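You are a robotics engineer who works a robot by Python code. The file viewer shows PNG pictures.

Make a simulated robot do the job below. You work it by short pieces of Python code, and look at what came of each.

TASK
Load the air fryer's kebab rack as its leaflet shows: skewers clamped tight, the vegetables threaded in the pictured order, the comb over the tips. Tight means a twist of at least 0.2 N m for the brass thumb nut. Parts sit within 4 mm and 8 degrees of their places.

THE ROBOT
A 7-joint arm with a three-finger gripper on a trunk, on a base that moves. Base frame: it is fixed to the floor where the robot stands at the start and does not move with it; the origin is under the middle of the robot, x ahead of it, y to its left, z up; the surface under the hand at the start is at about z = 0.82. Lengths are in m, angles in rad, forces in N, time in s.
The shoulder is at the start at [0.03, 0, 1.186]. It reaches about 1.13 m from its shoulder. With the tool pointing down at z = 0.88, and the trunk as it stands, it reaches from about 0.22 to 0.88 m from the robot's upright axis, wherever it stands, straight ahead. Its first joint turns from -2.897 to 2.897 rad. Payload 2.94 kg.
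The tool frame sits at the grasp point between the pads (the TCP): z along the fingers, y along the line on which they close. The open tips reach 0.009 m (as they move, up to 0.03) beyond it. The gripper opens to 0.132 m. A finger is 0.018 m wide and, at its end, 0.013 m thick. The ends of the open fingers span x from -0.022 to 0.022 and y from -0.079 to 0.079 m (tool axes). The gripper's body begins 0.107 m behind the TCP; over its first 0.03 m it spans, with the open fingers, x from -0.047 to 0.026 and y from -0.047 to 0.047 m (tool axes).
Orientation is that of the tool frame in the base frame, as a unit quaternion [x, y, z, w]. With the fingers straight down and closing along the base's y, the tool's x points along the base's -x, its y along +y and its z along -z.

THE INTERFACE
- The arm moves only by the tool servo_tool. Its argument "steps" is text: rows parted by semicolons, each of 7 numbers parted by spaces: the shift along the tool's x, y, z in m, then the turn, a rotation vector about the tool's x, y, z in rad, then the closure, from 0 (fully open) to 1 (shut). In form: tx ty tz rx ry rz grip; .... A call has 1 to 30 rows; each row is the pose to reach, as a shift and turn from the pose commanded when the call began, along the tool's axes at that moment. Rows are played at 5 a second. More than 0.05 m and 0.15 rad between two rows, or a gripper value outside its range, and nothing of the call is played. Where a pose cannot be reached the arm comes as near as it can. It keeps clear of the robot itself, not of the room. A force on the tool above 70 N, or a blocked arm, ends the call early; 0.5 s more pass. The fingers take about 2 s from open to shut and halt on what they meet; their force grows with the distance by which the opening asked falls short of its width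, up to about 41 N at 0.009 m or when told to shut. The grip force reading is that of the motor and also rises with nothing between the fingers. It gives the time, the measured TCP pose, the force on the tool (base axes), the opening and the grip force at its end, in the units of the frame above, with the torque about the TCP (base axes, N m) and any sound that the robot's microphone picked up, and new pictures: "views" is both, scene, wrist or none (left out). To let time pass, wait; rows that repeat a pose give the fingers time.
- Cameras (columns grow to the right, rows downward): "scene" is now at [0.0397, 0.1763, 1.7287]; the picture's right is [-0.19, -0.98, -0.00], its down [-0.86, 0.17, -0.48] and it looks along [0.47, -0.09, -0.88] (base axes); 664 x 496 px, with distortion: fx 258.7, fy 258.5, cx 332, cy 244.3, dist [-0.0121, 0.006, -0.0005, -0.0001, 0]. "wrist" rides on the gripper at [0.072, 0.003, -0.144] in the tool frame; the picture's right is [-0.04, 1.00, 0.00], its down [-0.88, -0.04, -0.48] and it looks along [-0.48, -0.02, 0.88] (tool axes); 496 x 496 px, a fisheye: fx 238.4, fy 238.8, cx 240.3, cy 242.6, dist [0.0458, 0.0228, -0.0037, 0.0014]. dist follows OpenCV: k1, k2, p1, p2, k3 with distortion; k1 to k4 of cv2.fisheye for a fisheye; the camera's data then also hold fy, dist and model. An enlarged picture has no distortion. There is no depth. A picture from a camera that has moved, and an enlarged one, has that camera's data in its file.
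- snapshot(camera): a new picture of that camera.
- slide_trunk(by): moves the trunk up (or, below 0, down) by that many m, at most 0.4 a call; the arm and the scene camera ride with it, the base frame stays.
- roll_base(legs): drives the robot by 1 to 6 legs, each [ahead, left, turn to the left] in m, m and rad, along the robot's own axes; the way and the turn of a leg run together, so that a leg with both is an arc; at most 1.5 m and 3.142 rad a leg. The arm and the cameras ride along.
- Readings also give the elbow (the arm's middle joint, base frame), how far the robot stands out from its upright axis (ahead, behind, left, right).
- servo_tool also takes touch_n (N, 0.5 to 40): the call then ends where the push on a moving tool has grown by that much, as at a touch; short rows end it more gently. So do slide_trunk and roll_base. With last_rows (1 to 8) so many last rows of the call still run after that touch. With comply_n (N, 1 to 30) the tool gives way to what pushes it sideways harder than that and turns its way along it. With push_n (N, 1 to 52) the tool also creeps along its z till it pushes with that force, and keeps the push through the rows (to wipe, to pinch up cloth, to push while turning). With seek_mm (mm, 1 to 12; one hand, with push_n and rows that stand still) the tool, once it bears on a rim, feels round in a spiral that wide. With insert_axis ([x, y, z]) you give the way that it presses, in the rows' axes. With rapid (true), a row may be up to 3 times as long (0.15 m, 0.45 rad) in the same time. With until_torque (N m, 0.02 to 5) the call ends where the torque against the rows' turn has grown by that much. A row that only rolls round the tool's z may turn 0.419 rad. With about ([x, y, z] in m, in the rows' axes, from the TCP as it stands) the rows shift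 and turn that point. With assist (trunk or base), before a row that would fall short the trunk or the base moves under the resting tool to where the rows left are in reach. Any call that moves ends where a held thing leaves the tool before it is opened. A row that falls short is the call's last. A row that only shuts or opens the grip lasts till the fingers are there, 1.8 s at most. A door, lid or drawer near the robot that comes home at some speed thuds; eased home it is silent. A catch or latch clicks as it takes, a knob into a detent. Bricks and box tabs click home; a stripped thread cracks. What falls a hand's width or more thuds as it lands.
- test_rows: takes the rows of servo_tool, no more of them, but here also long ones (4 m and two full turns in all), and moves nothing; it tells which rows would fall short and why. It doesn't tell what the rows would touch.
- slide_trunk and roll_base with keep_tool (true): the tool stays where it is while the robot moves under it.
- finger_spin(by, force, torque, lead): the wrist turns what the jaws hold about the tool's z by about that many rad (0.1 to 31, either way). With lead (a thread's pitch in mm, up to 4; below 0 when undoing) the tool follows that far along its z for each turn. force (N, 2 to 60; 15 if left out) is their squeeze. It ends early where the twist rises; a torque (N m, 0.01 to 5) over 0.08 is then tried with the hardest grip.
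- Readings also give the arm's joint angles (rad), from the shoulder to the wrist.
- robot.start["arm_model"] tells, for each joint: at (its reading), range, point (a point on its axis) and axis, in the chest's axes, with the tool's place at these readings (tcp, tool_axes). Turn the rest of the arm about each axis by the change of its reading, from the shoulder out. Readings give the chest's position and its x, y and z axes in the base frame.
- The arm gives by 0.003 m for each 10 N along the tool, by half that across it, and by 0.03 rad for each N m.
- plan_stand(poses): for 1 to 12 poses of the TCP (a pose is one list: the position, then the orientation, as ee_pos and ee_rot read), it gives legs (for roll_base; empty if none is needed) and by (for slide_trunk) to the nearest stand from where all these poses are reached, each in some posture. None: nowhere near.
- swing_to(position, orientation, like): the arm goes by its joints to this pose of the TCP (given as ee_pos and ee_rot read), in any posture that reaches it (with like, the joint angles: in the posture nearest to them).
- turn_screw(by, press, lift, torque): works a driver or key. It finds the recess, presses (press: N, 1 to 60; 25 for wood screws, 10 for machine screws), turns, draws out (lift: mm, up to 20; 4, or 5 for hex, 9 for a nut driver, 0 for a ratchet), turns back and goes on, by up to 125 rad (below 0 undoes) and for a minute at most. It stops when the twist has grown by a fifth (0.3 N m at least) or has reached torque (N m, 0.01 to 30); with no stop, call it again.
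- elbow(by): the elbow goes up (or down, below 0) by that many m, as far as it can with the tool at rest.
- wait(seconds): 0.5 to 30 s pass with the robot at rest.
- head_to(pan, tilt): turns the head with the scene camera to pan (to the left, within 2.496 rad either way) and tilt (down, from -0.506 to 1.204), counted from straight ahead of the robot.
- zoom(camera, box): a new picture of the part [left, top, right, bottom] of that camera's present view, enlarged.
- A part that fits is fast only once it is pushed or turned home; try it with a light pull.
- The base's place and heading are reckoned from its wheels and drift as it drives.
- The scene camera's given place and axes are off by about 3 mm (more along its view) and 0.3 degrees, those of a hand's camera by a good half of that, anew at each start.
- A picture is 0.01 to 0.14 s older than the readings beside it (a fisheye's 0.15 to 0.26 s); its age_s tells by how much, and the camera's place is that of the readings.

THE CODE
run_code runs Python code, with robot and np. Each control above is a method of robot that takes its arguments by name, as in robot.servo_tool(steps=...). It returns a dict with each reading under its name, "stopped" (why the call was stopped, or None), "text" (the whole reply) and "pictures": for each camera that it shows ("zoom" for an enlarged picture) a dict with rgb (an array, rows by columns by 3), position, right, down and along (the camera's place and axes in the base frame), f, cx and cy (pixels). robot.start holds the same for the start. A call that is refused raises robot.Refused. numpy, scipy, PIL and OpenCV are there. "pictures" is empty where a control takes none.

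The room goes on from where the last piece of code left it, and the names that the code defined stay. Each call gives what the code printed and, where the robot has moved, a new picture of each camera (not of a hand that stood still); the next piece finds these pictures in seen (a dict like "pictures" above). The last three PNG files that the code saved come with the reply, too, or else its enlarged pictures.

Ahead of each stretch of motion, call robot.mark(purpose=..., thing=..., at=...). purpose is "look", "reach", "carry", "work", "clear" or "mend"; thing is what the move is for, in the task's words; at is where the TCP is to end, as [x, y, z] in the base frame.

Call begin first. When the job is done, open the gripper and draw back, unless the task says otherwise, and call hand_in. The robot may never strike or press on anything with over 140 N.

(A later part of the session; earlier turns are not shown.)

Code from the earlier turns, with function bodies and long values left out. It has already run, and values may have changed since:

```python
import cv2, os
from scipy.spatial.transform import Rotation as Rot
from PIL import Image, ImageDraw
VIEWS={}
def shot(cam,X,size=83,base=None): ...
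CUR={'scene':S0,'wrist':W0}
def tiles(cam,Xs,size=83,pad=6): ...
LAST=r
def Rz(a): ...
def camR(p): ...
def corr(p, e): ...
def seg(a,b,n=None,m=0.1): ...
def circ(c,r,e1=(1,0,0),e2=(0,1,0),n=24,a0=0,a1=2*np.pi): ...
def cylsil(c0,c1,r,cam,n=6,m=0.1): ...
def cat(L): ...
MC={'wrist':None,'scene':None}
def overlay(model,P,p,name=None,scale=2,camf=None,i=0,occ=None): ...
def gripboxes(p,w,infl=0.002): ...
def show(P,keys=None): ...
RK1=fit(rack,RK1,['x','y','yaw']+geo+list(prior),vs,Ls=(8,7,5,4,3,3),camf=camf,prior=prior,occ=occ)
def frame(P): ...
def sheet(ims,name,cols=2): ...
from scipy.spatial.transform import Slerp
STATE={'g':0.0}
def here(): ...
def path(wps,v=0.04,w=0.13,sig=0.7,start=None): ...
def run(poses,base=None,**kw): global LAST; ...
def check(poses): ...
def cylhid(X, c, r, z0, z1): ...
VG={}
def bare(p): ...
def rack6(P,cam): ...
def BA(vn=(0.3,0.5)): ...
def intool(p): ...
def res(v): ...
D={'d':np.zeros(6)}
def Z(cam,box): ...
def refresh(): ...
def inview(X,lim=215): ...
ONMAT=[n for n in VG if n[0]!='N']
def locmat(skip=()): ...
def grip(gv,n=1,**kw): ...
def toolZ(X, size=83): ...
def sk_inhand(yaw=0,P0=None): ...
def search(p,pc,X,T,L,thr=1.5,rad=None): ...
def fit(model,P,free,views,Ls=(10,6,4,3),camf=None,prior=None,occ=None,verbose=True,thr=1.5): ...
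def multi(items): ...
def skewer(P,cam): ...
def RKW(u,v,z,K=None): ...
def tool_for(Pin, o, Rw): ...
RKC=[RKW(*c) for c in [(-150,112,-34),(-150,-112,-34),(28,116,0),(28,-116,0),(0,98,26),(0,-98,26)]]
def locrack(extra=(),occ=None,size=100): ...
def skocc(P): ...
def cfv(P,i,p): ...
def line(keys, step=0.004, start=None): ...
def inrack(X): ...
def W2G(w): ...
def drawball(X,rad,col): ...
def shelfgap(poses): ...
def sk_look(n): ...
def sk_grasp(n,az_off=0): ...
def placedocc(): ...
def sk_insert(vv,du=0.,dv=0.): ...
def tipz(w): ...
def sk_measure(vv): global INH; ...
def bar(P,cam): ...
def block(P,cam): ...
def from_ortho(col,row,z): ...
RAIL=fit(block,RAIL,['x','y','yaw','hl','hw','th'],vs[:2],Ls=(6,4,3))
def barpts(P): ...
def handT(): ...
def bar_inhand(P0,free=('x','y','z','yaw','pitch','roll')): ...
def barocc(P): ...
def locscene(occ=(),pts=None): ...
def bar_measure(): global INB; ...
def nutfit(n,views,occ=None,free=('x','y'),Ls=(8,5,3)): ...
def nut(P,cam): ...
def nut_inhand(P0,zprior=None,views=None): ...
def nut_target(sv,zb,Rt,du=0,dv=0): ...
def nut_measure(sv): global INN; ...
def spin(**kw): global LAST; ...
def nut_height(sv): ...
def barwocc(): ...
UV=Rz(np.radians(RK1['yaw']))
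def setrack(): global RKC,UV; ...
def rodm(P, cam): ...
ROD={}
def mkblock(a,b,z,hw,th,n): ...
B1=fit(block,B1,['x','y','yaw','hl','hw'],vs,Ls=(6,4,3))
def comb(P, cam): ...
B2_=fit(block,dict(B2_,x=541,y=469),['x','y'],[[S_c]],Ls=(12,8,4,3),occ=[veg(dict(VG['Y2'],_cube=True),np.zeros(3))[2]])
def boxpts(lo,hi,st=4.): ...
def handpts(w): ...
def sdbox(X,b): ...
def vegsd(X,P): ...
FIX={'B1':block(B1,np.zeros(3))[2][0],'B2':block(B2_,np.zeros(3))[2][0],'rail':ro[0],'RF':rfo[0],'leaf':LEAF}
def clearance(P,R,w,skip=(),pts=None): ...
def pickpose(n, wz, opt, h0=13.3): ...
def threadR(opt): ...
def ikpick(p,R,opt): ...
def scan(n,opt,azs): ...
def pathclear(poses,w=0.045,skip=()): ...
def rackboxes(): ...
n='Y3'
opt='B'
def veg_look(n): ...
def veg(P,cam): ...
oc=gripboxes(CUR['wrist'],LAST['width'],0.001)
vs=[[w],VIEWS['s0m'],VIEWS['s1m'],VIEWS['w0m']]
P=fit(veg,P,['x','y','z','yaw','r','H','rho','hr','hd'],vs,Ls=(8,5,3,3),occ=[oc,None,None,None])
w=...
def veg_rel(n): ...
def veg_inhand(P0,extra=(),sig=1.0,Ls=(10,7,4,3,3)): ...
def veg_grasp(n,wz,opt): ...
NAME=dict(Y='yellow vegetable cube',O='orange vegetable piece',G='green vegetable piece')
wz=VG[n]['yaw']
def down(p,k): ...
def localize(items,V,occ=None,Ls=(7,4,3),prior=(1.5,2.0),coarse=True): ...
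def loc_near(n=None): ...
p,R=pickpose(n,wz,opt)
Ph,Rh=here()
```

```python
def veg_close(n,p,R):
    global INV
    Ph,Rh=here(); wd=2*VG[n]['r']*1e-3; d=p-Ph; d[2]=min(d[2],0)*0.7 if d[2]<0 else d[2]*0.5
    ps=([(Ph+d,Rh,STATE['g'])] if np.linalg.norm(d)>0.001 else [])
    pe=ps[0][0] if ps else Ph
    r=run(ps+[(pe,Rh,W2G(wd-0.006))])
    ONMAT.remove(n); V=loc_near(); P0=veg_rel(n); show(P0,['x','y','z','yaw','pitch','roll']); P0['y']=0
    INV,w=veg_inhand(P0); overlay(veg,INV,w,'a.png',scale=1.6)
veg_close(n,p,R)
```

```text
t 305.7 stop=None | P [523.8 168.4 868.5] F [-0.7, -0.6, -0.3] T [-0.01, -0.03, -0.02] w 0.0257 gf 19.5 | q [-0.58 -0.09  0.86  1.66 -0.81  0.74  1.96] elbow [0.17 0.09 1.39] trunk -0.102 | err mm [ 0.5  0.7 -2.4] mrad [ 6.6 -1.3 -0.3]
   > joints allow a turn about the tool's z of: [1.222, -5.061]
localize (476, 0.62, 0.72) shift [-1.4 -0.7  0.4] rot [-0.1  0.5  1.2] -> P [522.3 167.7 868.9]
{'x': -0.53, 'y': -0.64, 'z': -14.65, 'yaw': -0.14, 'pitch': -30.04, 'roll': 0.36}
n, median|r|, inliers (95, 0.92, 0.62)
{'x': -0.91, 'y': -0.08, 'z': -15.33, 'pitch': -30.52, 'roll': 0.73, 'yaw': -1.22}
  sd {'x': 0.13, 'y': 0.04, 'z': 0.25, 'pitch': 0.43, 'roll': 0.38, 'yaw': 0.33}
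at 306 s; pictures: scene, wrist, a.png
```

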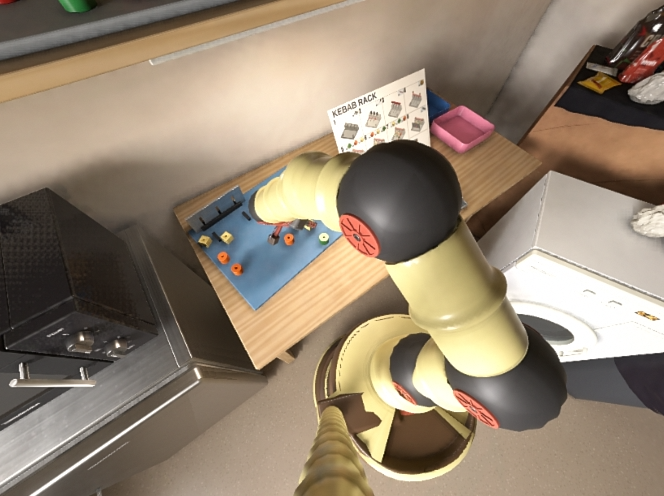

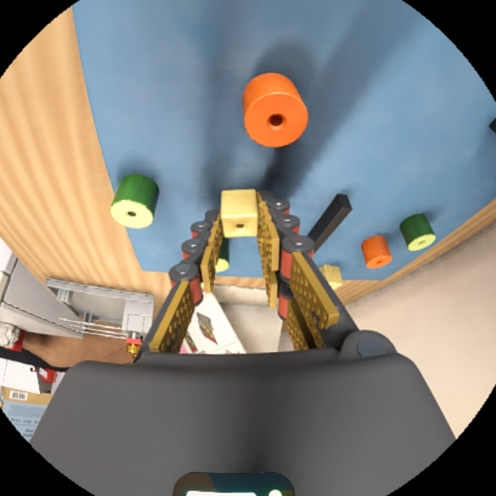

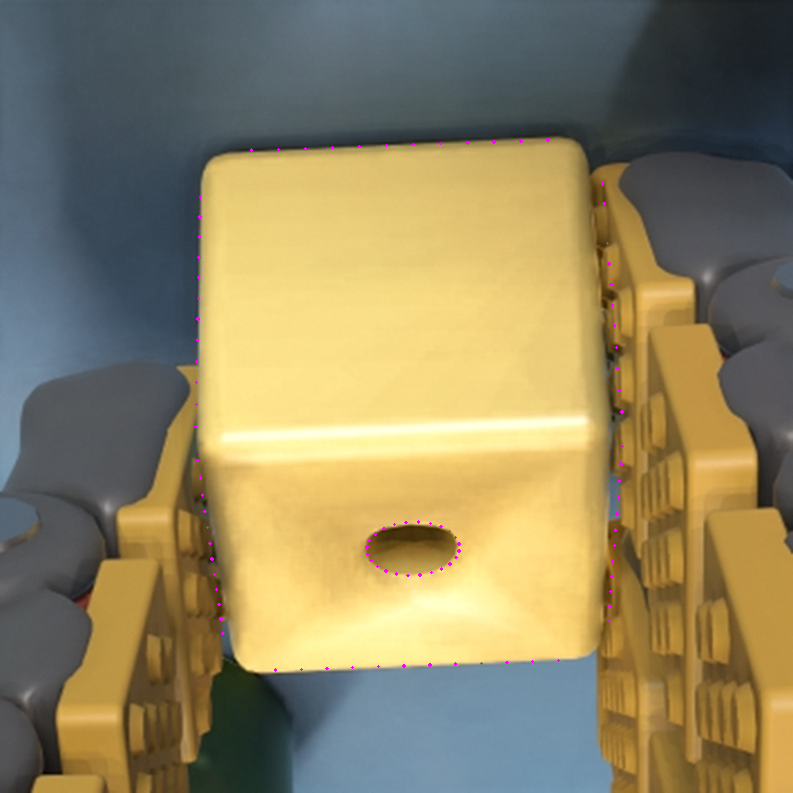

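```python
for v in ROD: ROD[v]['z0']=ROD[v]['z1']=-9.2
def rodpt(v,u,dv=0,dz=0):
    P=ROD[v]; t=(u+24)/(P['ut']+24); return RKW(u,P['v0']+(P['v1']-P['v0'])*t+dv,P['z0']+(P['z1']-P['z0'])*t+dz)
def vegR(v,opt):
    a=rodpt(v,-150)-rodpt(v,-30); a/=np.linalg.norm(a); x=np.array([0,0,1.])*(1 if opt=='B' else -1); y=np.cross(a,x); y/=np.linalg.norm(y)
    return np.stack([np.cross(y,a),y,a],1)
def thread_pose(v,ulead,opt,dv=0,dz=0):
    return tool_for(INV,rodpt(v,ulead-INV['H'],dv,dz),vegR(v,opt))
def rl(Ra,Rb,t): return Slerp([0,1],Rot.from_matrix([Ra,Rb]))(t).as_matrix()
def carry_path(v,opt,gap=8):
    Ph,Rh=here(); pt,Rt=thread_pose(v,ROD[v]['ut']-gap,opt); U=UV[:,0]
    a=Ph+[0,0,0.04]; c=pt-U*0.03+[0,0,0.035]; m=(a+c)/2; m[2]=0.955
    return path([(a,Rh,None,0.025),(m,rl(Rh,Rt,0.5)),(c,Rt),(pt-U*0.016+[0,0,0.003],Rt,None,0.025),(pt,Rt,None,0.012)],sig=0.55,w=0.135),pt
ps,pt=carry_path(62,'B'); print(len(ps),pathclear(ps[2:],0.028),shelfgap(ps))
if check(ps):
    robot.mark(purpose='carry',thing=NAME['Y'],at=list(thread_pose(62,-22,'B')[0])); r=run(ps)
    sheet([Image.fromarray(toolZ([0,0,0.03],150)['rgb']),Image.fromarray(shot('scene',RKW(-160,62,-9),60)['rgb'])],'a.png')
```

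```text
24 (np.float64(17.1), 'rod62') (0.14, array([ 1.13, -0.19,  1.07,  1.77,  1.33,  1.09,  0.54]))
24 rows: every row is in reach
t 312.1 stop=None | P [ 409.6 -258.6  885.8] F [0.6, 0.0, 0.1] T [0.0, -0.01, -0.02] w 0.0257 gf 19.3 | q [ 1.13 -0.14  0.99  1.84  1.35  1.08  0.51] elbow [ 0.1  -0.15  1.38] trunk -0.102 | err mm [ 1.6  1.  -1.8] mrad [ 4.3  3.  -5.1]
   > joints allow a turn about the tool's z of: [2.618, -2.618]
at 312 s; pictures: scene, wrist, a.png
```

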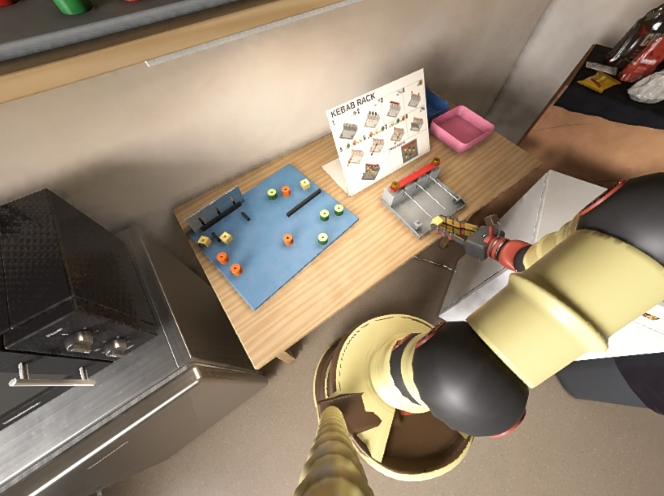

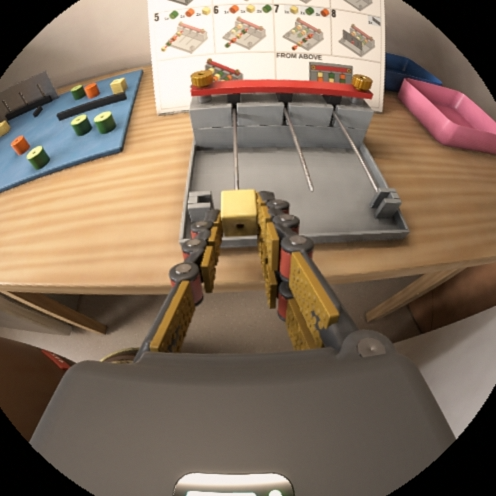

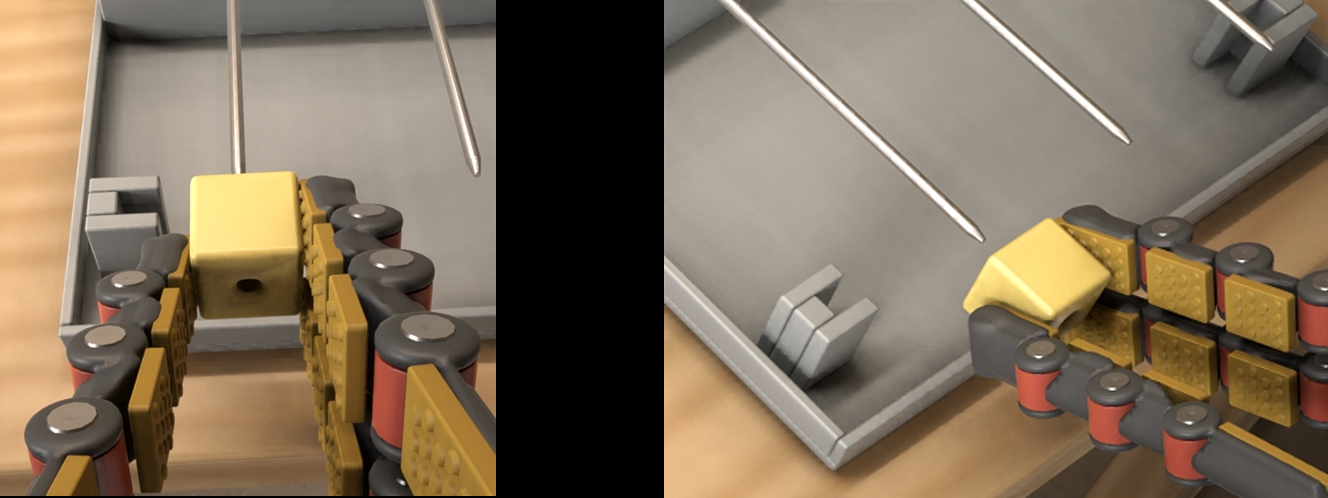

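```python
THR={62:[],0:[],-62:[]}   # vegetables on each skewer: list of (name, u of leading face, length)
def vegocc():
    Q=dict(INV); Q['_T']=handT(); o,R=frame(Q); r=Q['r']*1e-3+.002; return [(o,R,(-r,-r,-Q['H']*1e-3-.002),(r,r,.002))]
def throcc():
    return [(RKW(0,v,-10),UV,((l[-1][1]-l[-1][2]-1)*1e-3,-.0168,-.0168),(-.02,.0168,.0168)) for v,l in THR.items() if l]
def rackocc(): return placedocc()[0::2]+barwocc()+throcc()
def thr_measure(v,opt,refit_rod=False,held=True):
    global INV
    oc=rackocc()+(vegocc() if held else [])
    Vw=tiles('wrist',RKC,90); Vw=localize([(rack6,RK1)]+[(rodm,ROD[k]) for k in ROD],Vw,occ=oc)
    oc=rackocc()+(vegocc() if held else []); Vs,ds=locscene(oc)
    g=gripboxes(CUR['wrist'],LAST['width'])
    P=fit(rodm,ROD[v],['v0','z0','v1','z1'],[Vw,Vs],Ls=(5,4,3),occ=[oc+g,oc+g],prior=dict(v0=.5,z0=.5,v1=1,z1=1),verbose=False); print('rod',P['_q'],end=' '); show(P)
    if refit_rod: ROD[v]=P
    Q=dict(INV); Q['_T']=handT(); s=corr(shot('scene',frame(Q)[0]-frame(Q)[1][:,2]*.012,32),ds)
    INV,w=veg_inhand(INV,extra=[[s]],sig=0.7); o,R=frame(INV); lead=inrack(o-R[:,2]*INV['H']*1e-3); top=inrack(o)
    e=lead-inrack(rodpt(v,lead[0])); e2=top-inrack(rodpt(v,top[0])); print('lead u %.1f'%lead[0],'offset v,z',e[1:].round(2),'trail',e2[1:].round(2),'rot deg',np.degrees(Rot.from_matrix(vegR(v,opt).T@R).as_rotvec()).round(1))
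    m=multi([(veg,INV),(rodm,ROD[v])]); sheet([overlay(m,{},w,scale=1.4,occ=vegocc()[:0]),overlay(m,{},s,scale=1.3)],'a.png')
    return lead,e
lead,e=thr_measure(62,'B')
```

```text
localize (322, 0.43, 0.81) shift [-0.8 -2.6  1.6] rot [ 2.2 -0.3  1.2] -> P [ 408.8 -261.2  887.4]
scene loc (218, 0.41, 0.91) [-0.36 -0.11 -0.52 -0.15  0.12 -0.03]
rod (97, 0.33, 0.89) {'v0': 62.14, 'z0': -9.05, 'v1': 62.82, 'z1': -9.02, 'ut': -154.08}
n, median|r|, inliers (154, 0.82, 0.64)
{'x': -0.89, 'y': -0.2, 'z': -15.07, 'pitch': -31.33, 'roll': 1.82, 'yaw': -1.6}
  sd {'x': 0.08, 'y': 0.04, 'z': 0.1, 'pitch': 0.31, 'roll': 0.34, 'yaw': 0.29}
lead u -162.2 offset v,z [-1.63  0.33] trail [-1.93 -0.05] rot deg [ 0.7 -0.8 -0.7]
at 312 s; pictures: a.png
```

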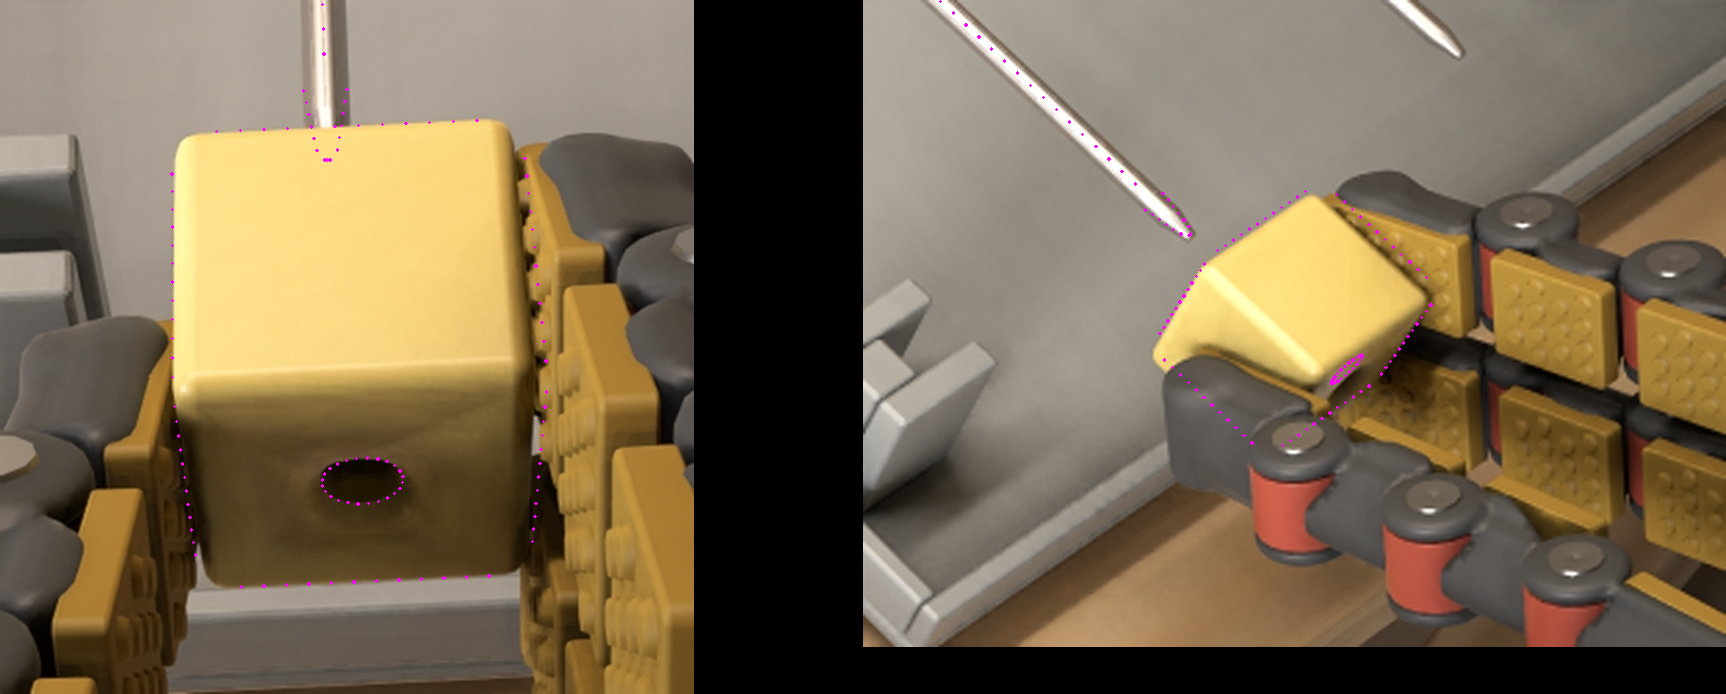

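```python
def veg_inhand(P0,extra=(),sig=1.0,Ls=(10,7,4,3,3)):
    P=dict(P0); P['_T']=handT(); w=shot('wrist',frame(P)[0]-frame(P)[1][:,2]*0.012,70)
    Ph,Rh=here(); a=P['r']*1e-3-0.0018
    oc=[(Ph,Rh,(-0.024,a,-0.1),(0.024,a+0.024,0.0315)),(Ph,Rh,(-0.0105,-a-0.024,-0.1),(0.0105,-a,0.0315)),(Ph,Rh,(-0.05,-0.055,-0.175),(0.017,0.055,-0.104))]
    free=['x','y','z','pitch','roll']+(['yaw'] if P['_cube'] else [])
    P=fit(veg,P,free,[[w]]+list(extra),Ls=Ls,occ=[oc]*(1+len(extra)),prior=dict(x=sig,y=0.5,z=sig,pitch=2*sig,roll=(0,0.6),yaw=(0,0.6))); show(P,free); return P,w
lead,e=thr_measure(62,'B',refit_rod=True)
def thr_start(v,opt,depth=16):
    # line up, then slide the tip 'depth' mm into the hole
    Ph,Rh=here(); g=STATE['g']; ut=ROD[v]['ut']
    p1,Rt=thread_pose(v,max(lead[0]+2,ut-5),opt); p2,_=thread_pose(v,ut+depth,opt)
    return run([((Ph+p1)/2,rl(Rh,Rt,.5),g),(p1,Rt,g)]+line([(p2,Rt,g)],0.004,start=(p1,Rt)),touch_n=3)
robot.mark(purpose='work',thing=NAME['Y'],at=list(thread_pose(62,-22,'B')[0]))
r=thr_start(62,'B',30); lead,e=thr_measure(62,'B')
```

```text
localize (329, 0.38, 0.86) shift [-0.  -0.1  0.1] rot [0.9 0.3 0.9] -> P [ 408.8 -261.4  887.5]
scene loc (218, 0.41, 0.92) [-0.37 -0.12 -0.51 -0.14  0.12 -0.  ]
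rod (97, 0.23, 0.89) {'v0': 62.11, 'z0': -9.07, 'v1': 62.79, 'z1': -9.06, 'ut': -154.08}
n, median|r|, inliers (107, 0.75, 0.64)
{'x': -0.99, 'y': -0.27, 'z': -15.26, 'pitch': -31.59, 'roll': 0.42, 'yaw': -0.22}
lead u -162.1 offset v,z [-1.94  0.23] trail [-1.91 -0.26] rot deg [-0.1 -1.1  0.4]
t 314.7 stop=None | P [ 442.7 -241.6  887.3] F [1.0, -0.7, 0.3] T [0.04, 0.01, -0.01] w 0.0257 gf 19.0 | q [ 1.02 -0.16  0.98  1.84  1.42  1.02  0.54] elbow [ 0.11 -0.13  1.38] trunk -0.102 | err mm [-0.3  2.7 -0.7] mrad [-10.8  -2.4  -2. ]
   > joints allow a turn about the tool's z of: [2.618, -2.269]
localize (282, 0.52, 0.76) shift [-3.2 -1.6  0.8] rot [ 4.  -1.1  1.3] -> P [ 439.5 -243.2  888.1]
scene loc (215, 0.49, 0.86) [-0.55 -0.01 -0.79 -0.09  0.14  0.09]
rod (60, 0.56, 0.77) {'v0': 62.73, 'z0': -9.83, 'v1': 62.47, 'z1': -11.56, 'ut': -154.08}
n, median|r|, inliers (90, 0.8, 0.68)
{'x': -1.12, 'y': -0.09, 'z': -15.79, 'pitch': -31.28, 'roll': 0.07, 'yaw': -0.24}
lead u -126.4 offset v,z [ 2.32 -0.45] trail [ 2.5  -0.32] rot deg [-0.4  0.3  0.4]
at 315 s; pictures: scene, wrist, a.png
```

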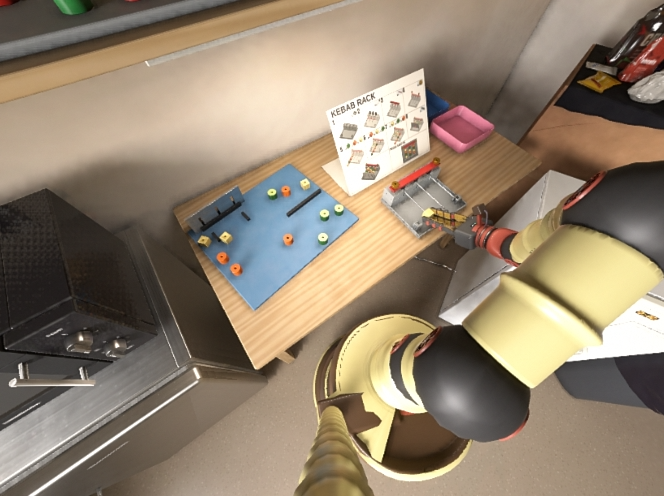

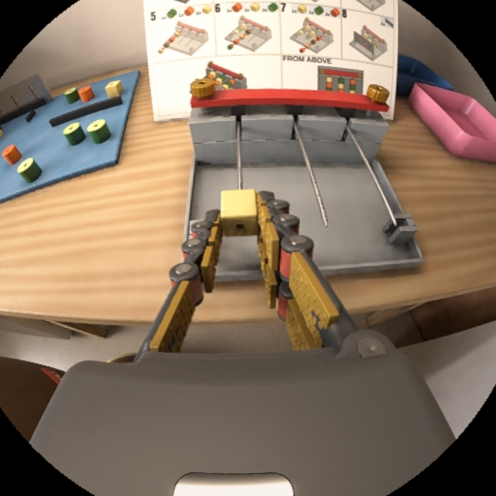

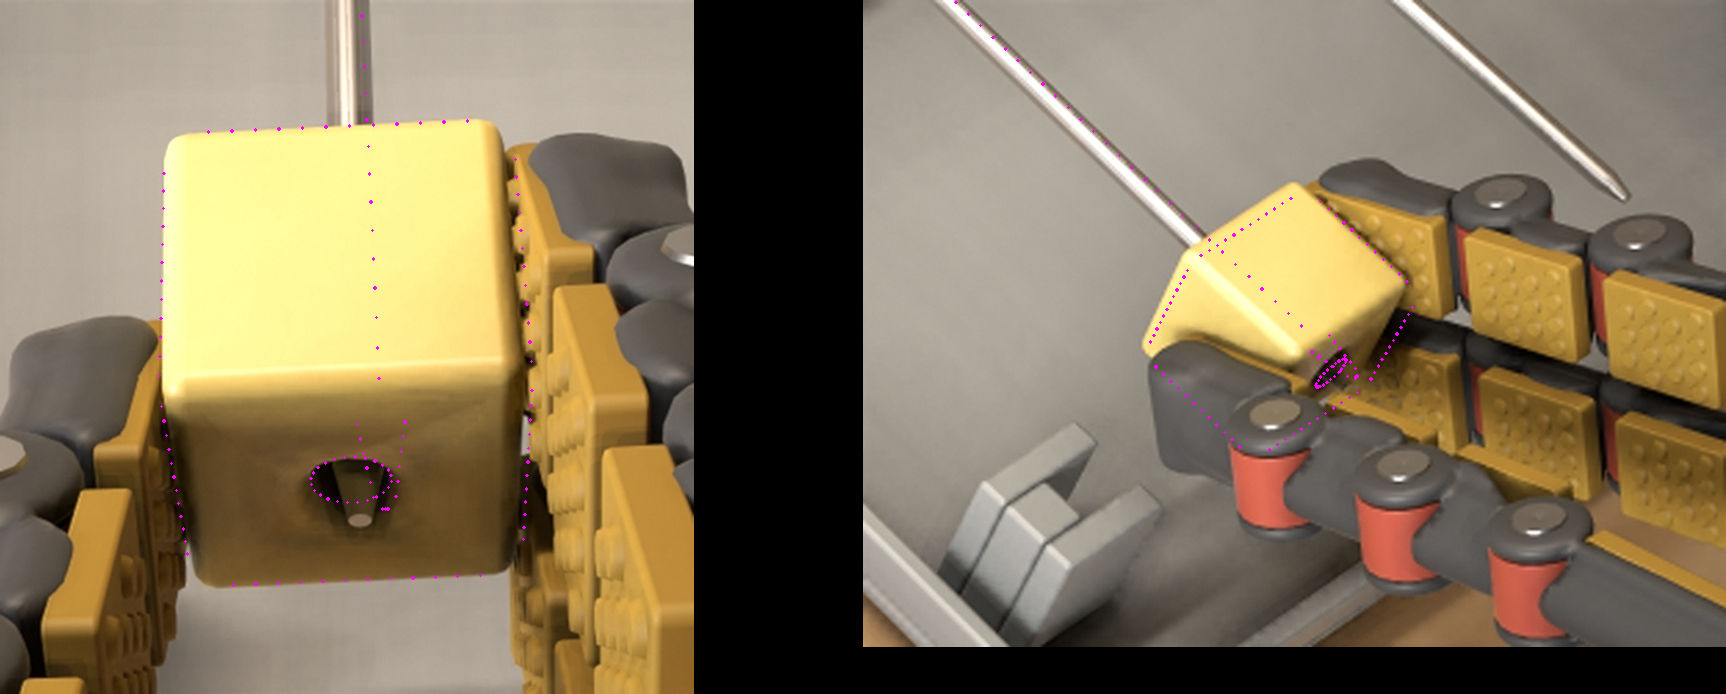

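```python
INV.update(x=-1.0,y=-0.2,z=-15.3,pitch=-31.3,roll=0.2,yaw=-0.2)
Ph,Rh=here(); g=STATE['g']; U=UV[:,0]
a=rodpt(62,-20)-rodpt(62,-125); a/=np.linalg.norm(a)
p1=Ph+a*0.010+UV@np.array([0,-1.6,0])*1e-3; p2=p1+a*(126.4-21.9-10+2)*1e-3+[0,0,-0.0003]
r=run(line([(p1,Rh,g),(p2,Rh,g)],0.005),touch_n=3); lead,e=thr_measure(62,'B')
```

```text
t 320.0 stop=stopped in row 23: the force on the tool changed by as much as was asked; the commanded pose now lies on the row's line, as far along as the tool got | P [ 537.2 -203.2  886.1] F [-1.5, -1.0, 0.8] T [0.02, -0.02, 0.02] w 0.0257 gf 19.2 | q [ 0.78 -0.1   0.98  1.76  1.61  0.9   0.59] elbow [ 0.15 -0.12  1.37] trunk -0.102 | err mm [-0.4 -1.4 -1.7] mrad [-2.9  0.3 -1. ]
   > joints allow a turn about the tool's z of: [2.618, -3.84]
   > stopped in row 23: the force on the tool changed by as much as was asked; the commanded pose now lies on the row's line, as far along as the tool got
localize (233, 0.59, 0.73) shift [-0.2 -0.6  1.6] rot [1.6 1.1 0.1] -> P [ 537.  -203.9  887.8]
scene loc (152, 0.45, 0.82) [-0.28  0.32 -0.75 -0.08 -0.   -0.53]
rod (28, 0.32, 0.96) {'v0': 62.02, 'z0': -9.07, 'v1': 62.97, 'z1': -9.06, 'ut': -154.08}
n, median|r|, inliers (91, 0.46, 0.84)
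{'x': -0.9, 'y': -0.38, 'z': -14.74, 'pitch': -31.68, 'roll': 0.21, 'yaw': 0.21}
lead u -22.2 offset v,z [-1.07  0.06] trail [-1.03  0.06] rot deg [-0.1 -0.   0.8]
at 320 s; pictures: scene, wrist, a.png
```

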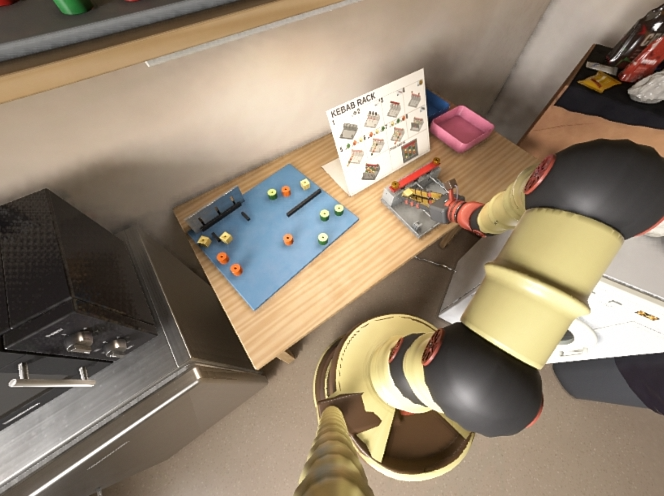

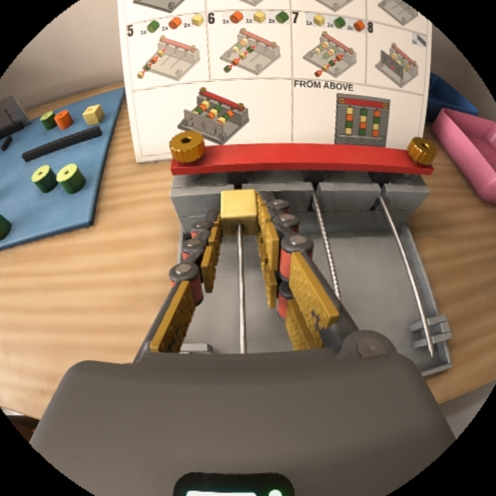

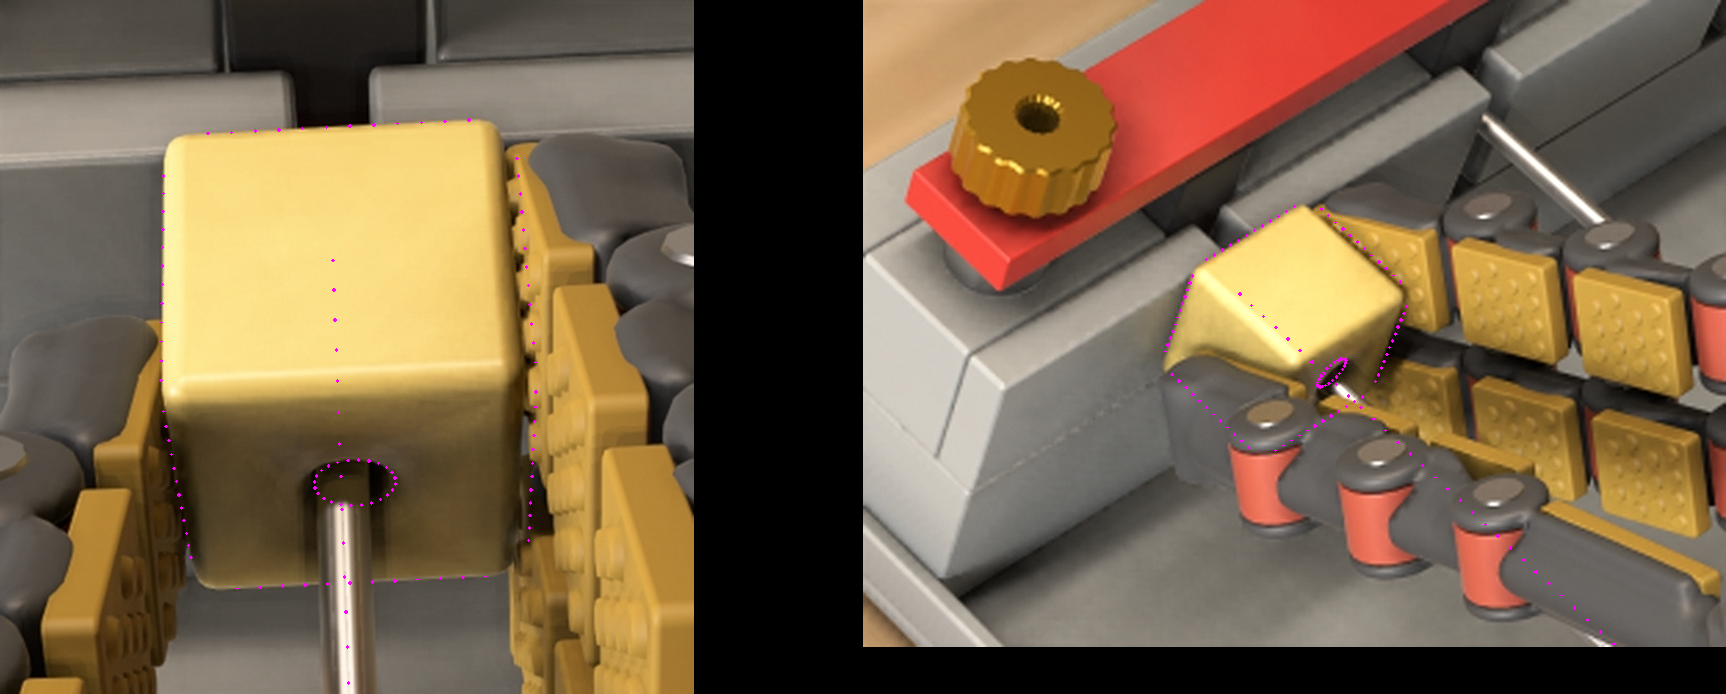

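```python
def veg_on(v,ulead,P0,opt):
    # model of a threaded vegetable in the world
    R=vegR(v,opt); o=rodpt(v,ulead-P0['H'],0,-1.0)
    return dict({k:P0[k] for k in P0 if k in('r','H','hr','hd','rho','_cube')},x=0,y=0,z=0,yaw=0,pitch=0,roll=0,_T=(o,R))
def release(n,v,opt,e,lead,wopen=0.010):
    Ph,Rh=here(); p=Ph+UV@np.array([0,-e[1]*0.7,np.clip(-0.8-e[2],-1.2,0.5)])*1e-3; wd=2*INV['r']*1e-3
    robot.mark(purpose='clear',thing=NAME[n[0]],at=list(Ph-Rh[:,2]*0.04))
    r=run([(p,Rh,STATE['g']),(p,Rh,W2G(wd+wopen))])
    THR[v].append((n,lead[0],INV['H'])); check_on(n,v,opt,lead[0])
def check_on(n,v,opt,ul):
    oc=rackocc(); Vw=localize([(rack6,RK1)]+[(rodm,ROD[k]) for k in ROD],tiles('wrist',RKC,90),occ=oc); Vs,ds=locscene(oc)
    P=veg_on(v,ul,VG[n],opt); c=frame(P)[0]-frame(P)[1][:,2]*.012; w=shot('wrist',c,70); s=corr(shot('scene',c,32),ds); g=gripboxes(CUR['wrist'],LAST['width'],0.001)
    free=['x','y','z']+(['yaw'] if P['_cube'] else [])
    P=fit(veg,P,free,[[w],[s]],Ls=(12,8,5,3),occ=[g,g],prior=dict(x=.7,y=.7,z=2)); print(n,'on skewer',v,'lead u %.1f'%(ul-P['z']),end=' '); show(P,free)
    THR[v][-1]=(n,ul-P['z'],P['H'])
    sheet([overlay(veg,P,w,scale=1.3),overlay(veg,P,s,scale=1.2)],'a.png')
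release(n,62,'B',e,lead)
```

```text
t 321.1 stop=None | P [ 537.9 -202.3  885.9] F [0.9, -0.4, 0.2] T [-0.03, 0.0, -0.04] w 0.0365 gf 0.0 | q [ 0.78 -0.1   0.98  1.76  1.61  0.91  0.59] elbow [ 0.15 -0.12  1.37] trunk -0.102 | err mm [ 1.2  0.9 -1. ] mrad [-1.2 -0.1 -1.3]
   > joints allow a turn about the tool's z of: [2.618, -3.84]
localize (228, 0.67, 0.73) shift [-1.6 -1.   1.3] rot [2.4 2.1 1. ] -> P [ 536.3 -203.3  887.1]
scene loc (153, 0.49, 0.82) [-0.27  0.21 -0.6  -0.03  0.01 -0.53]
n, median|r|, inliers (155, 0.91, 0.61)
Y3 on skewer 62 lead u -22.1 {'x': -0.84, 'y': 0.12, 'z': -0.03, 'yaw': 0.17}
at 321 s; pictures: scene, wrist, a.png
```

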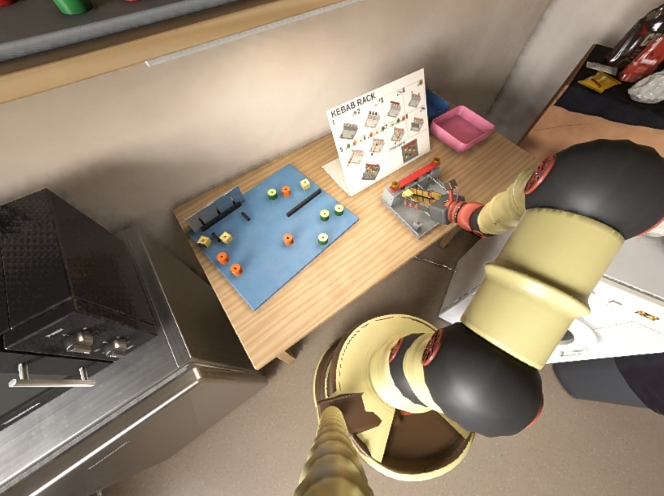

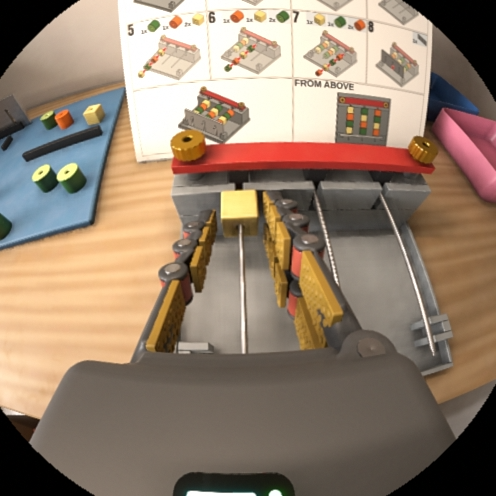

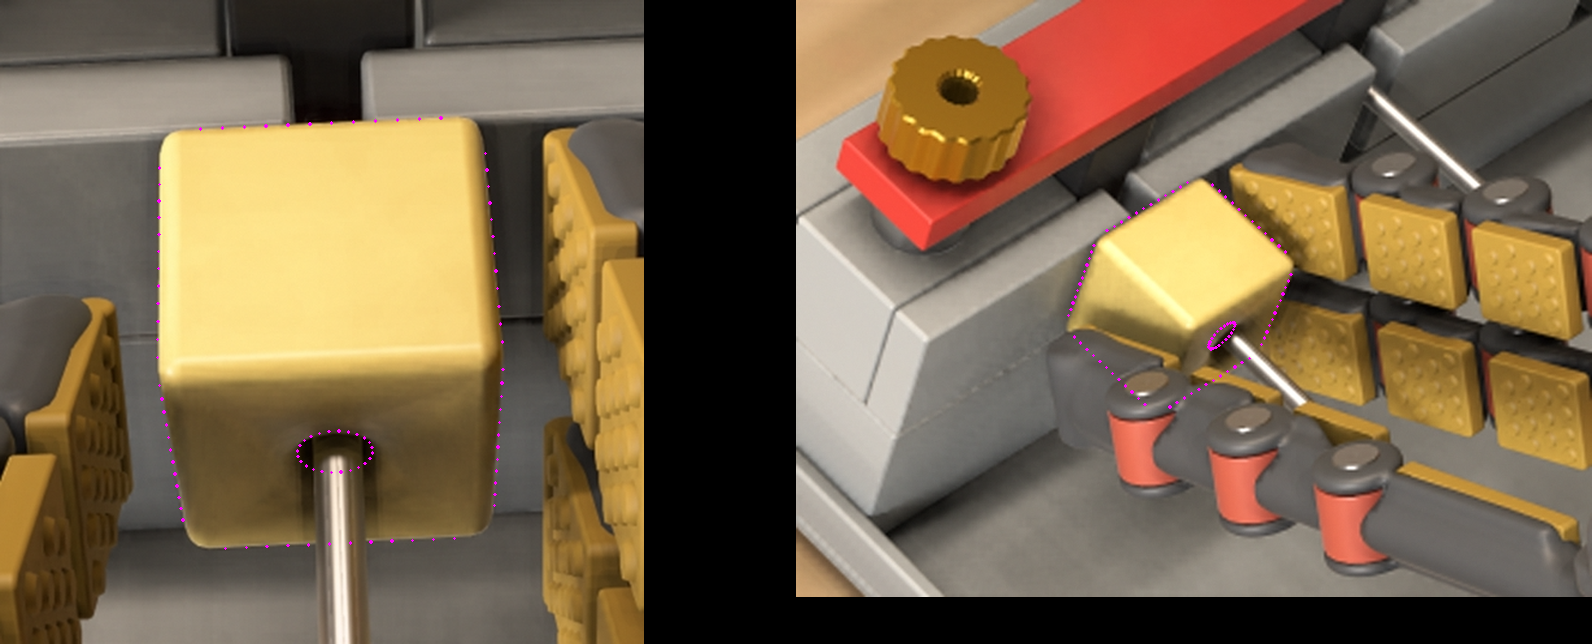

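```python
def setfix():
    FIX.update(rackboxes())
    for v,l in THR.items():
        if l: FIX['thr%d'%v]=(RKW(0,v,-10),UV,((l[-1][1]-l[-1][2])*1e-3,-.016,-.016),(-.022,.016,.016))
def pick_path(n,wz,opt,via=None):
    Ph,Rh=here(); p,R=pickpose(n,wz,opt); hov=p+[0,0,0.032]; U=UV[:,0]; g=W2G(2*VG[n]['r']*1e-3+0.013)
    a=Ph-U*0.012+[0,0,0.045]; c=hov+[0,0,0.03]; m=(a+c)/2; m[2]=0.96
    if via is not None: m[:2]=via
    return path([(a,Rh,None,0.025),(m,rl(Rh,R,0.5),g),(c,R),(hov,R,None,0.02)],sig=0.55,w=0.135),p
def veg_look(n):
    loc_near(); P=VG[n]; w=shot('wrist',frame(P)[0]-[0,0,.012],70); s=shot('scene',frame(P)[0],40); oc=gripboxes(CUR['wrist'],LAST['width'],0.001)
    free=['x','y']+(['yaw'] if P['_cube'] else [])
    Q=fit(veg,P,free,[[down(w,3)]],Ls=(10,6,3),occ=[oc],verbose=False); Q=fit(veg,Q,free,[[w]],Ls=(5,4,3),occ=[oc]); print(n,'change',[round(float(Q[k]-P[k]),2) for k in free]); VG[n]=Q
    sheet([overlay(veg,Q,w,scale=1.2),overlay(veg,Q,s,scale=1)],'a.png'); return Q['_q'][1]<1.3 and Q['_q'][0]>60
def to_pick(n,wz,opt,via=None):
    setfix(); ps,p=pick_path(n,wz,opt,via); c=pathclear(ps[1:],LAST['width']); sg=shelfgap(ps); print('clear',c,'shelf',sg)
    if c[0]<1.5 or sg[0]<0.015 or not check(ps): print('NOT MOVED'); return False
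    robot.mark(purpose='reach',thing=NAME[n[0]],at=list(p)); r=run(ps); return r['stopped'] is None and veg_look(n)
def veg_grasp(n,wz,opt):
    p,R=pickpose(n,wz,opt); g0=STATE['g']; print('clear at grip',clearance(p,R,LAST['width'],skip=(n,)))
    r=run(line([(p+[0,0,0.024],R,g0)],0.006)+line([(p,R,g0)],0.005,start=(p+[0,0,0.024],R)),touch_n=4)
    loc_near(); Ph,Rh=here(); d=p-Ph; print('left to go, world',d*1e3)
    if np.linalg.norm(d)>0.004: overlay(veg,VG[n],toolZ([0,0,0.025],100),'a.png',scale=1.6); print('NOT CLOSED'); return False
    veg_close(n,p,R); return True
n,wz,opt,v='O3',-70,'B',62
ok=to_pick(n,wz,opt)
```

```text
clear (np.float64(1.5), 'thr62') shelf (0.085, array([-0.74,  0.32,  0.29,  1.79, -0.57,  1.04,  2.32]))
21 rows: every row is in reach
t 326.5 stop=None | P [476.6 242.8 900.1] F [-1.0, -0.8, 0.2] T [0.01, -0.03, 0.02] w 0.0439 gf 0.1 | q [-0.74  0.29  0.33  1.77 -0.56  1.04  2.32] elbow [0.2  0.15 1.41] trunk -0.102 | err mm [-1.6  1.8 -2.3] mrad [-3.1  5.9  1.7]
   > joints allow a turn about the tool's z of: [0.698, -5.236]
localize (640, 0.67, 0.7) shift [ 2.2  0.4 -0.4] rot [-0.2 -2.5  1.1] -> P [478.8 243.2 899.7]
n, median|r|, inliers (106, 0.41, 0.76)
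O3 change [0.03, -0.03]
at 326 s; pictures: scene, wrist, a.png
```

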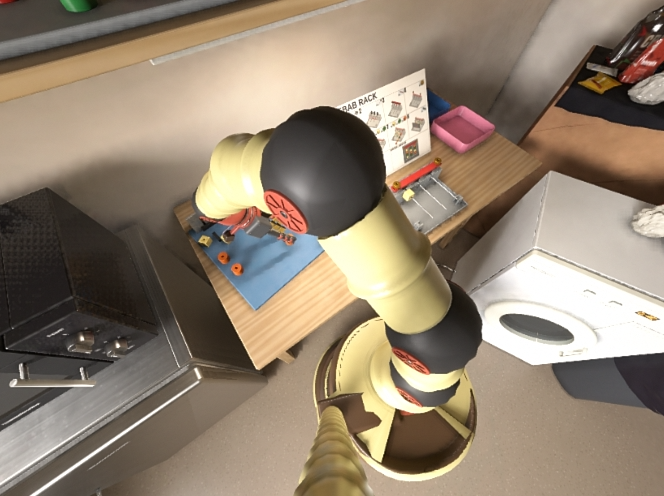

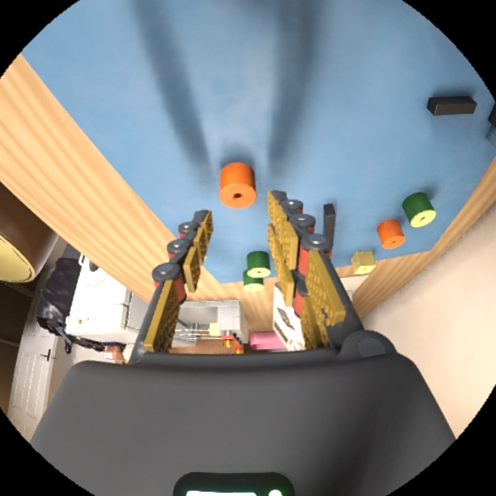

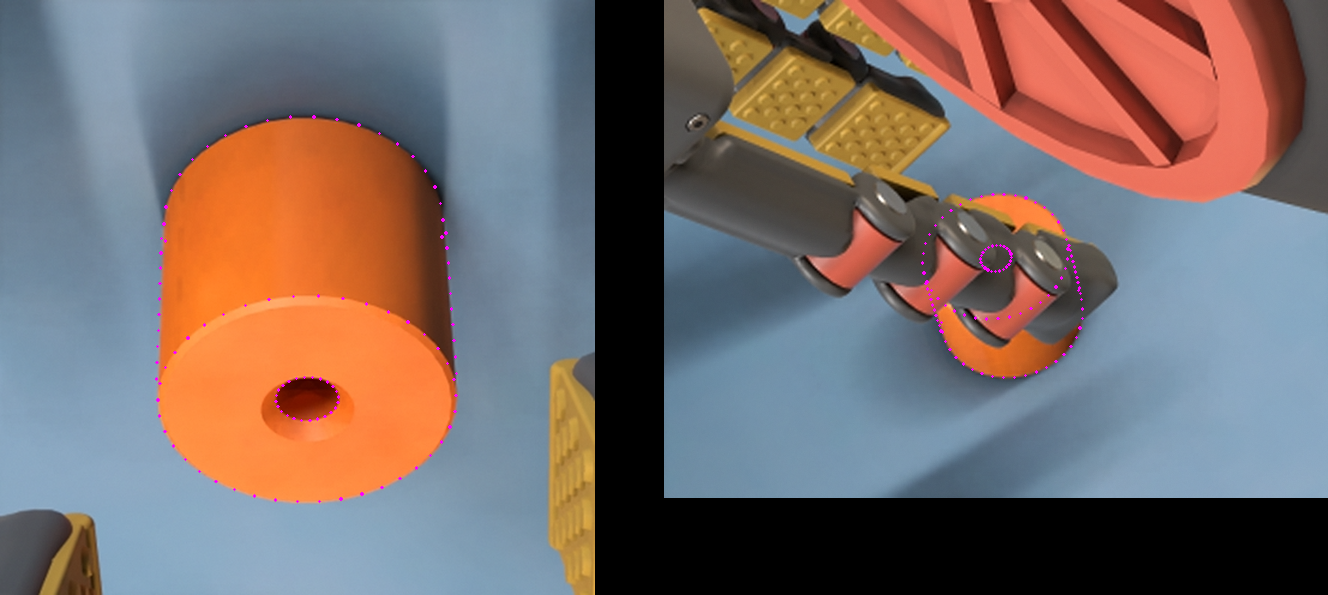

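```python
ok=veg_grasp(n,wz,opt)
```

```text
clear at grip (np.float64(56.7), 'rail')
t 328.6 stop=None | P [478.5 240.4 871.9] F [0.3, 0.7, 0.0] T [0.01, 0.03, 0.02] w 0.0439 gf 0.0 | q [-0.74  0.31  0.36  1.78 -0.59  0.98  2.37] elbow [0.21 0.16 1.4 ] trunk -0.102 | err mm [ 0.3 -0.7  1.4] mrad [ 1.8 -4.8  1.8]
   > joints allow a turn about the tool's z of: [0.698, -5.236]
localize (609, 0.6, 0.67) shift [-0.5  0.6  0. ] rot [ 1.  -1.4  0.9] -> P [478.  240.9 871.9]
left to go, world [ 0.1723  0.1038 -1.4583]
t 330.1 stop=None | P [478.9 240.5 870. ] F [-0.3, 0.0, 0.8] T [-0.03, 0.0, 0.0] w 0.0288 gf 18.0 | q [-0.74  0.32  0.36  1.77 -0.59  0.99  2.37] elbow [0.21 0.16 1.4 ] trunk -0.102 | err mm [ 0.7 -0.5 -0.9] mrad [-2.1  3.5 -3.7]
   > joints allow a turn about the tool's z of: [0.698, -5.236]
localize (503, 0.83, 0.61) shift [0.2 0.7 1.1] rot [-0.3 -0.9 -2.5] -> P [479.1 241.2 871.1]
{'x': 1.68, 'y': 0.98, 'z': -16.87, 'yaw': -0.14, 'pitch': -30.05, 'roll': 0.27}
n, median|r|, inliers (77, 0.79, 0.68)
{'x': 1.37, 'y': 0.06, 'z': -17.71, 'pitch': -29.79, 'roll': -0.05}
at 330 s; pictures: scene, wrist, a.png
```

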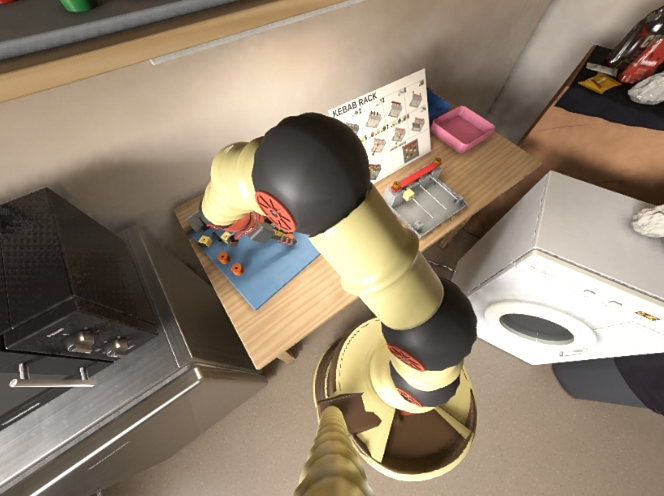

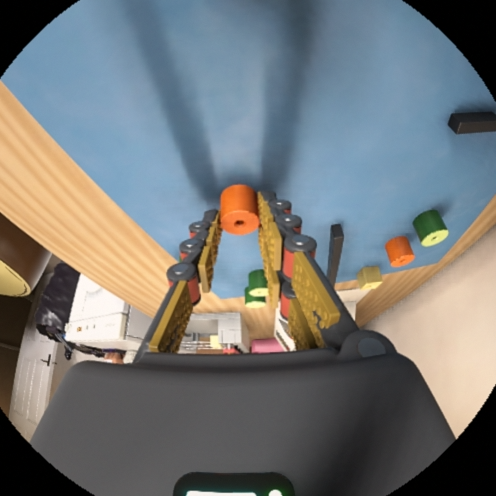

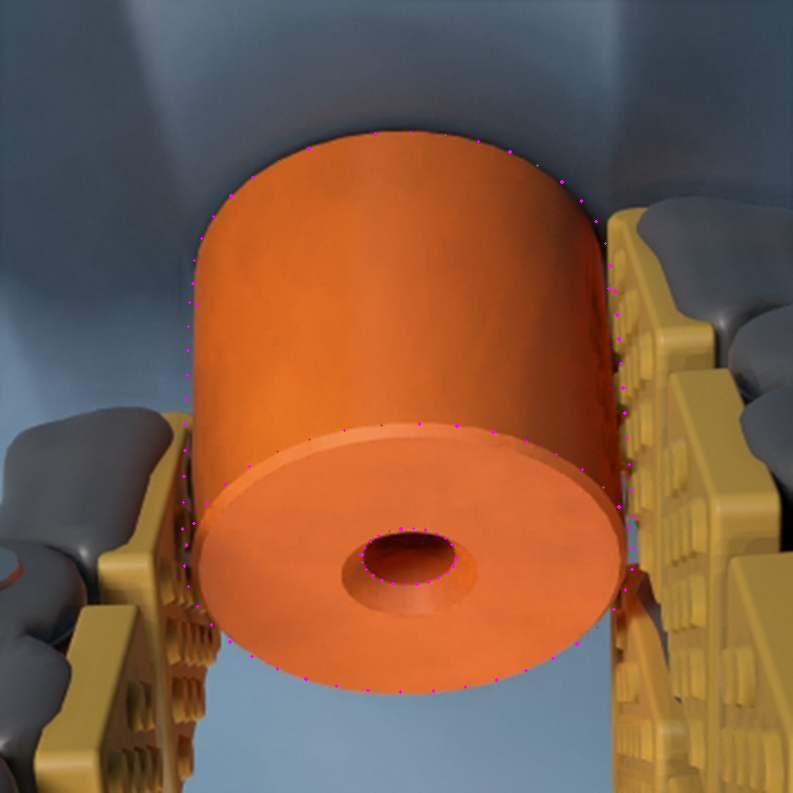

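```python
for k in VG:
    if k[0]=='O': VG[k].update(r=14.95,bev=0.15)
    if k[0]=='Y': VG[k].update(r=13.3)
INV.update(r=14.95,bev=0.15)
def ulast(v): return THR[v][-1][1]-THR[v][-1][2] if THR[v] else -21.9
def to_tip(n,v,opt):
    global lead,e
    setfix(); ps,pt=carry_path(v,opt); c=pathclear(ps[2:],LAST['width']); sg=shelfgap(ps); print('clear',c,'shelf',sg)
    if c[0]<3 or sg[0]<0.015 or not check(ps): print('NOT MOVED'); return False
    robot.mark(purpose='carry',thing=NAME[n[0]],at=list(thread_pose(v,ulast(v),opt)[0])); r=run(ps)
    lead,e=thr_measure(v,opt); return r['stopped'] is None
ok=to_tip(n,v,opt)
```

```text
clear (np.float64(18.6), 'rod62') shelf (0.086, array([1.14, 0.02, 0.8 , 1.93, 1.36, 1.09, 0.45]))
22 rows: every row is in reach
t 335.6 stop=None | P [ 408.  -260.7  884.9] F [0.6, 0.9, -0.9] T [0.0, 0.01, 0.01] w 0.0288 gf 17.9 | q [ 1.14 -0.03  0.85  1.91  1.35  1.09  0.46] elbow [ 0.11 -0.17  1.38] trunk -0.102 | err mm [ 1.8  0.2 -1.9] mrad [-1.5  3.4  3.9]
   > joints allow a turn about the tool's z of: [2.618, -3.491]
localize (298, 0.49, 0.8) shift [-1.3 -3.5  0.1] rot [ 3.2 -1.4  4.1] -> P [ 406.6 -264.2  885.1]
scene loc (196, 0.39, 0.89) [-0.21  0.11 -0.72 -0.14  0.1  -0.56]
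rod (81, 0.37, 0.9) {'v0': 62.16, 'z0': -9.03, 'v1': 63.0, 'z1': -9.35, 'ut': -154.08}
n, median|r|, inliers (142, 1.04, 0.59)
{'x': 1.43, 'y': 0.02, 'z': -17.64, 'pitch': -29.44, 'roll': 0.31}
lead u -163.1 offset v,z [-2.7  -1.88] trail [-3.06 -1.7 ] rot deg [ 0.8  0.4 -0.1]
at 336 s; pictures: scene, wrist, a.png
```

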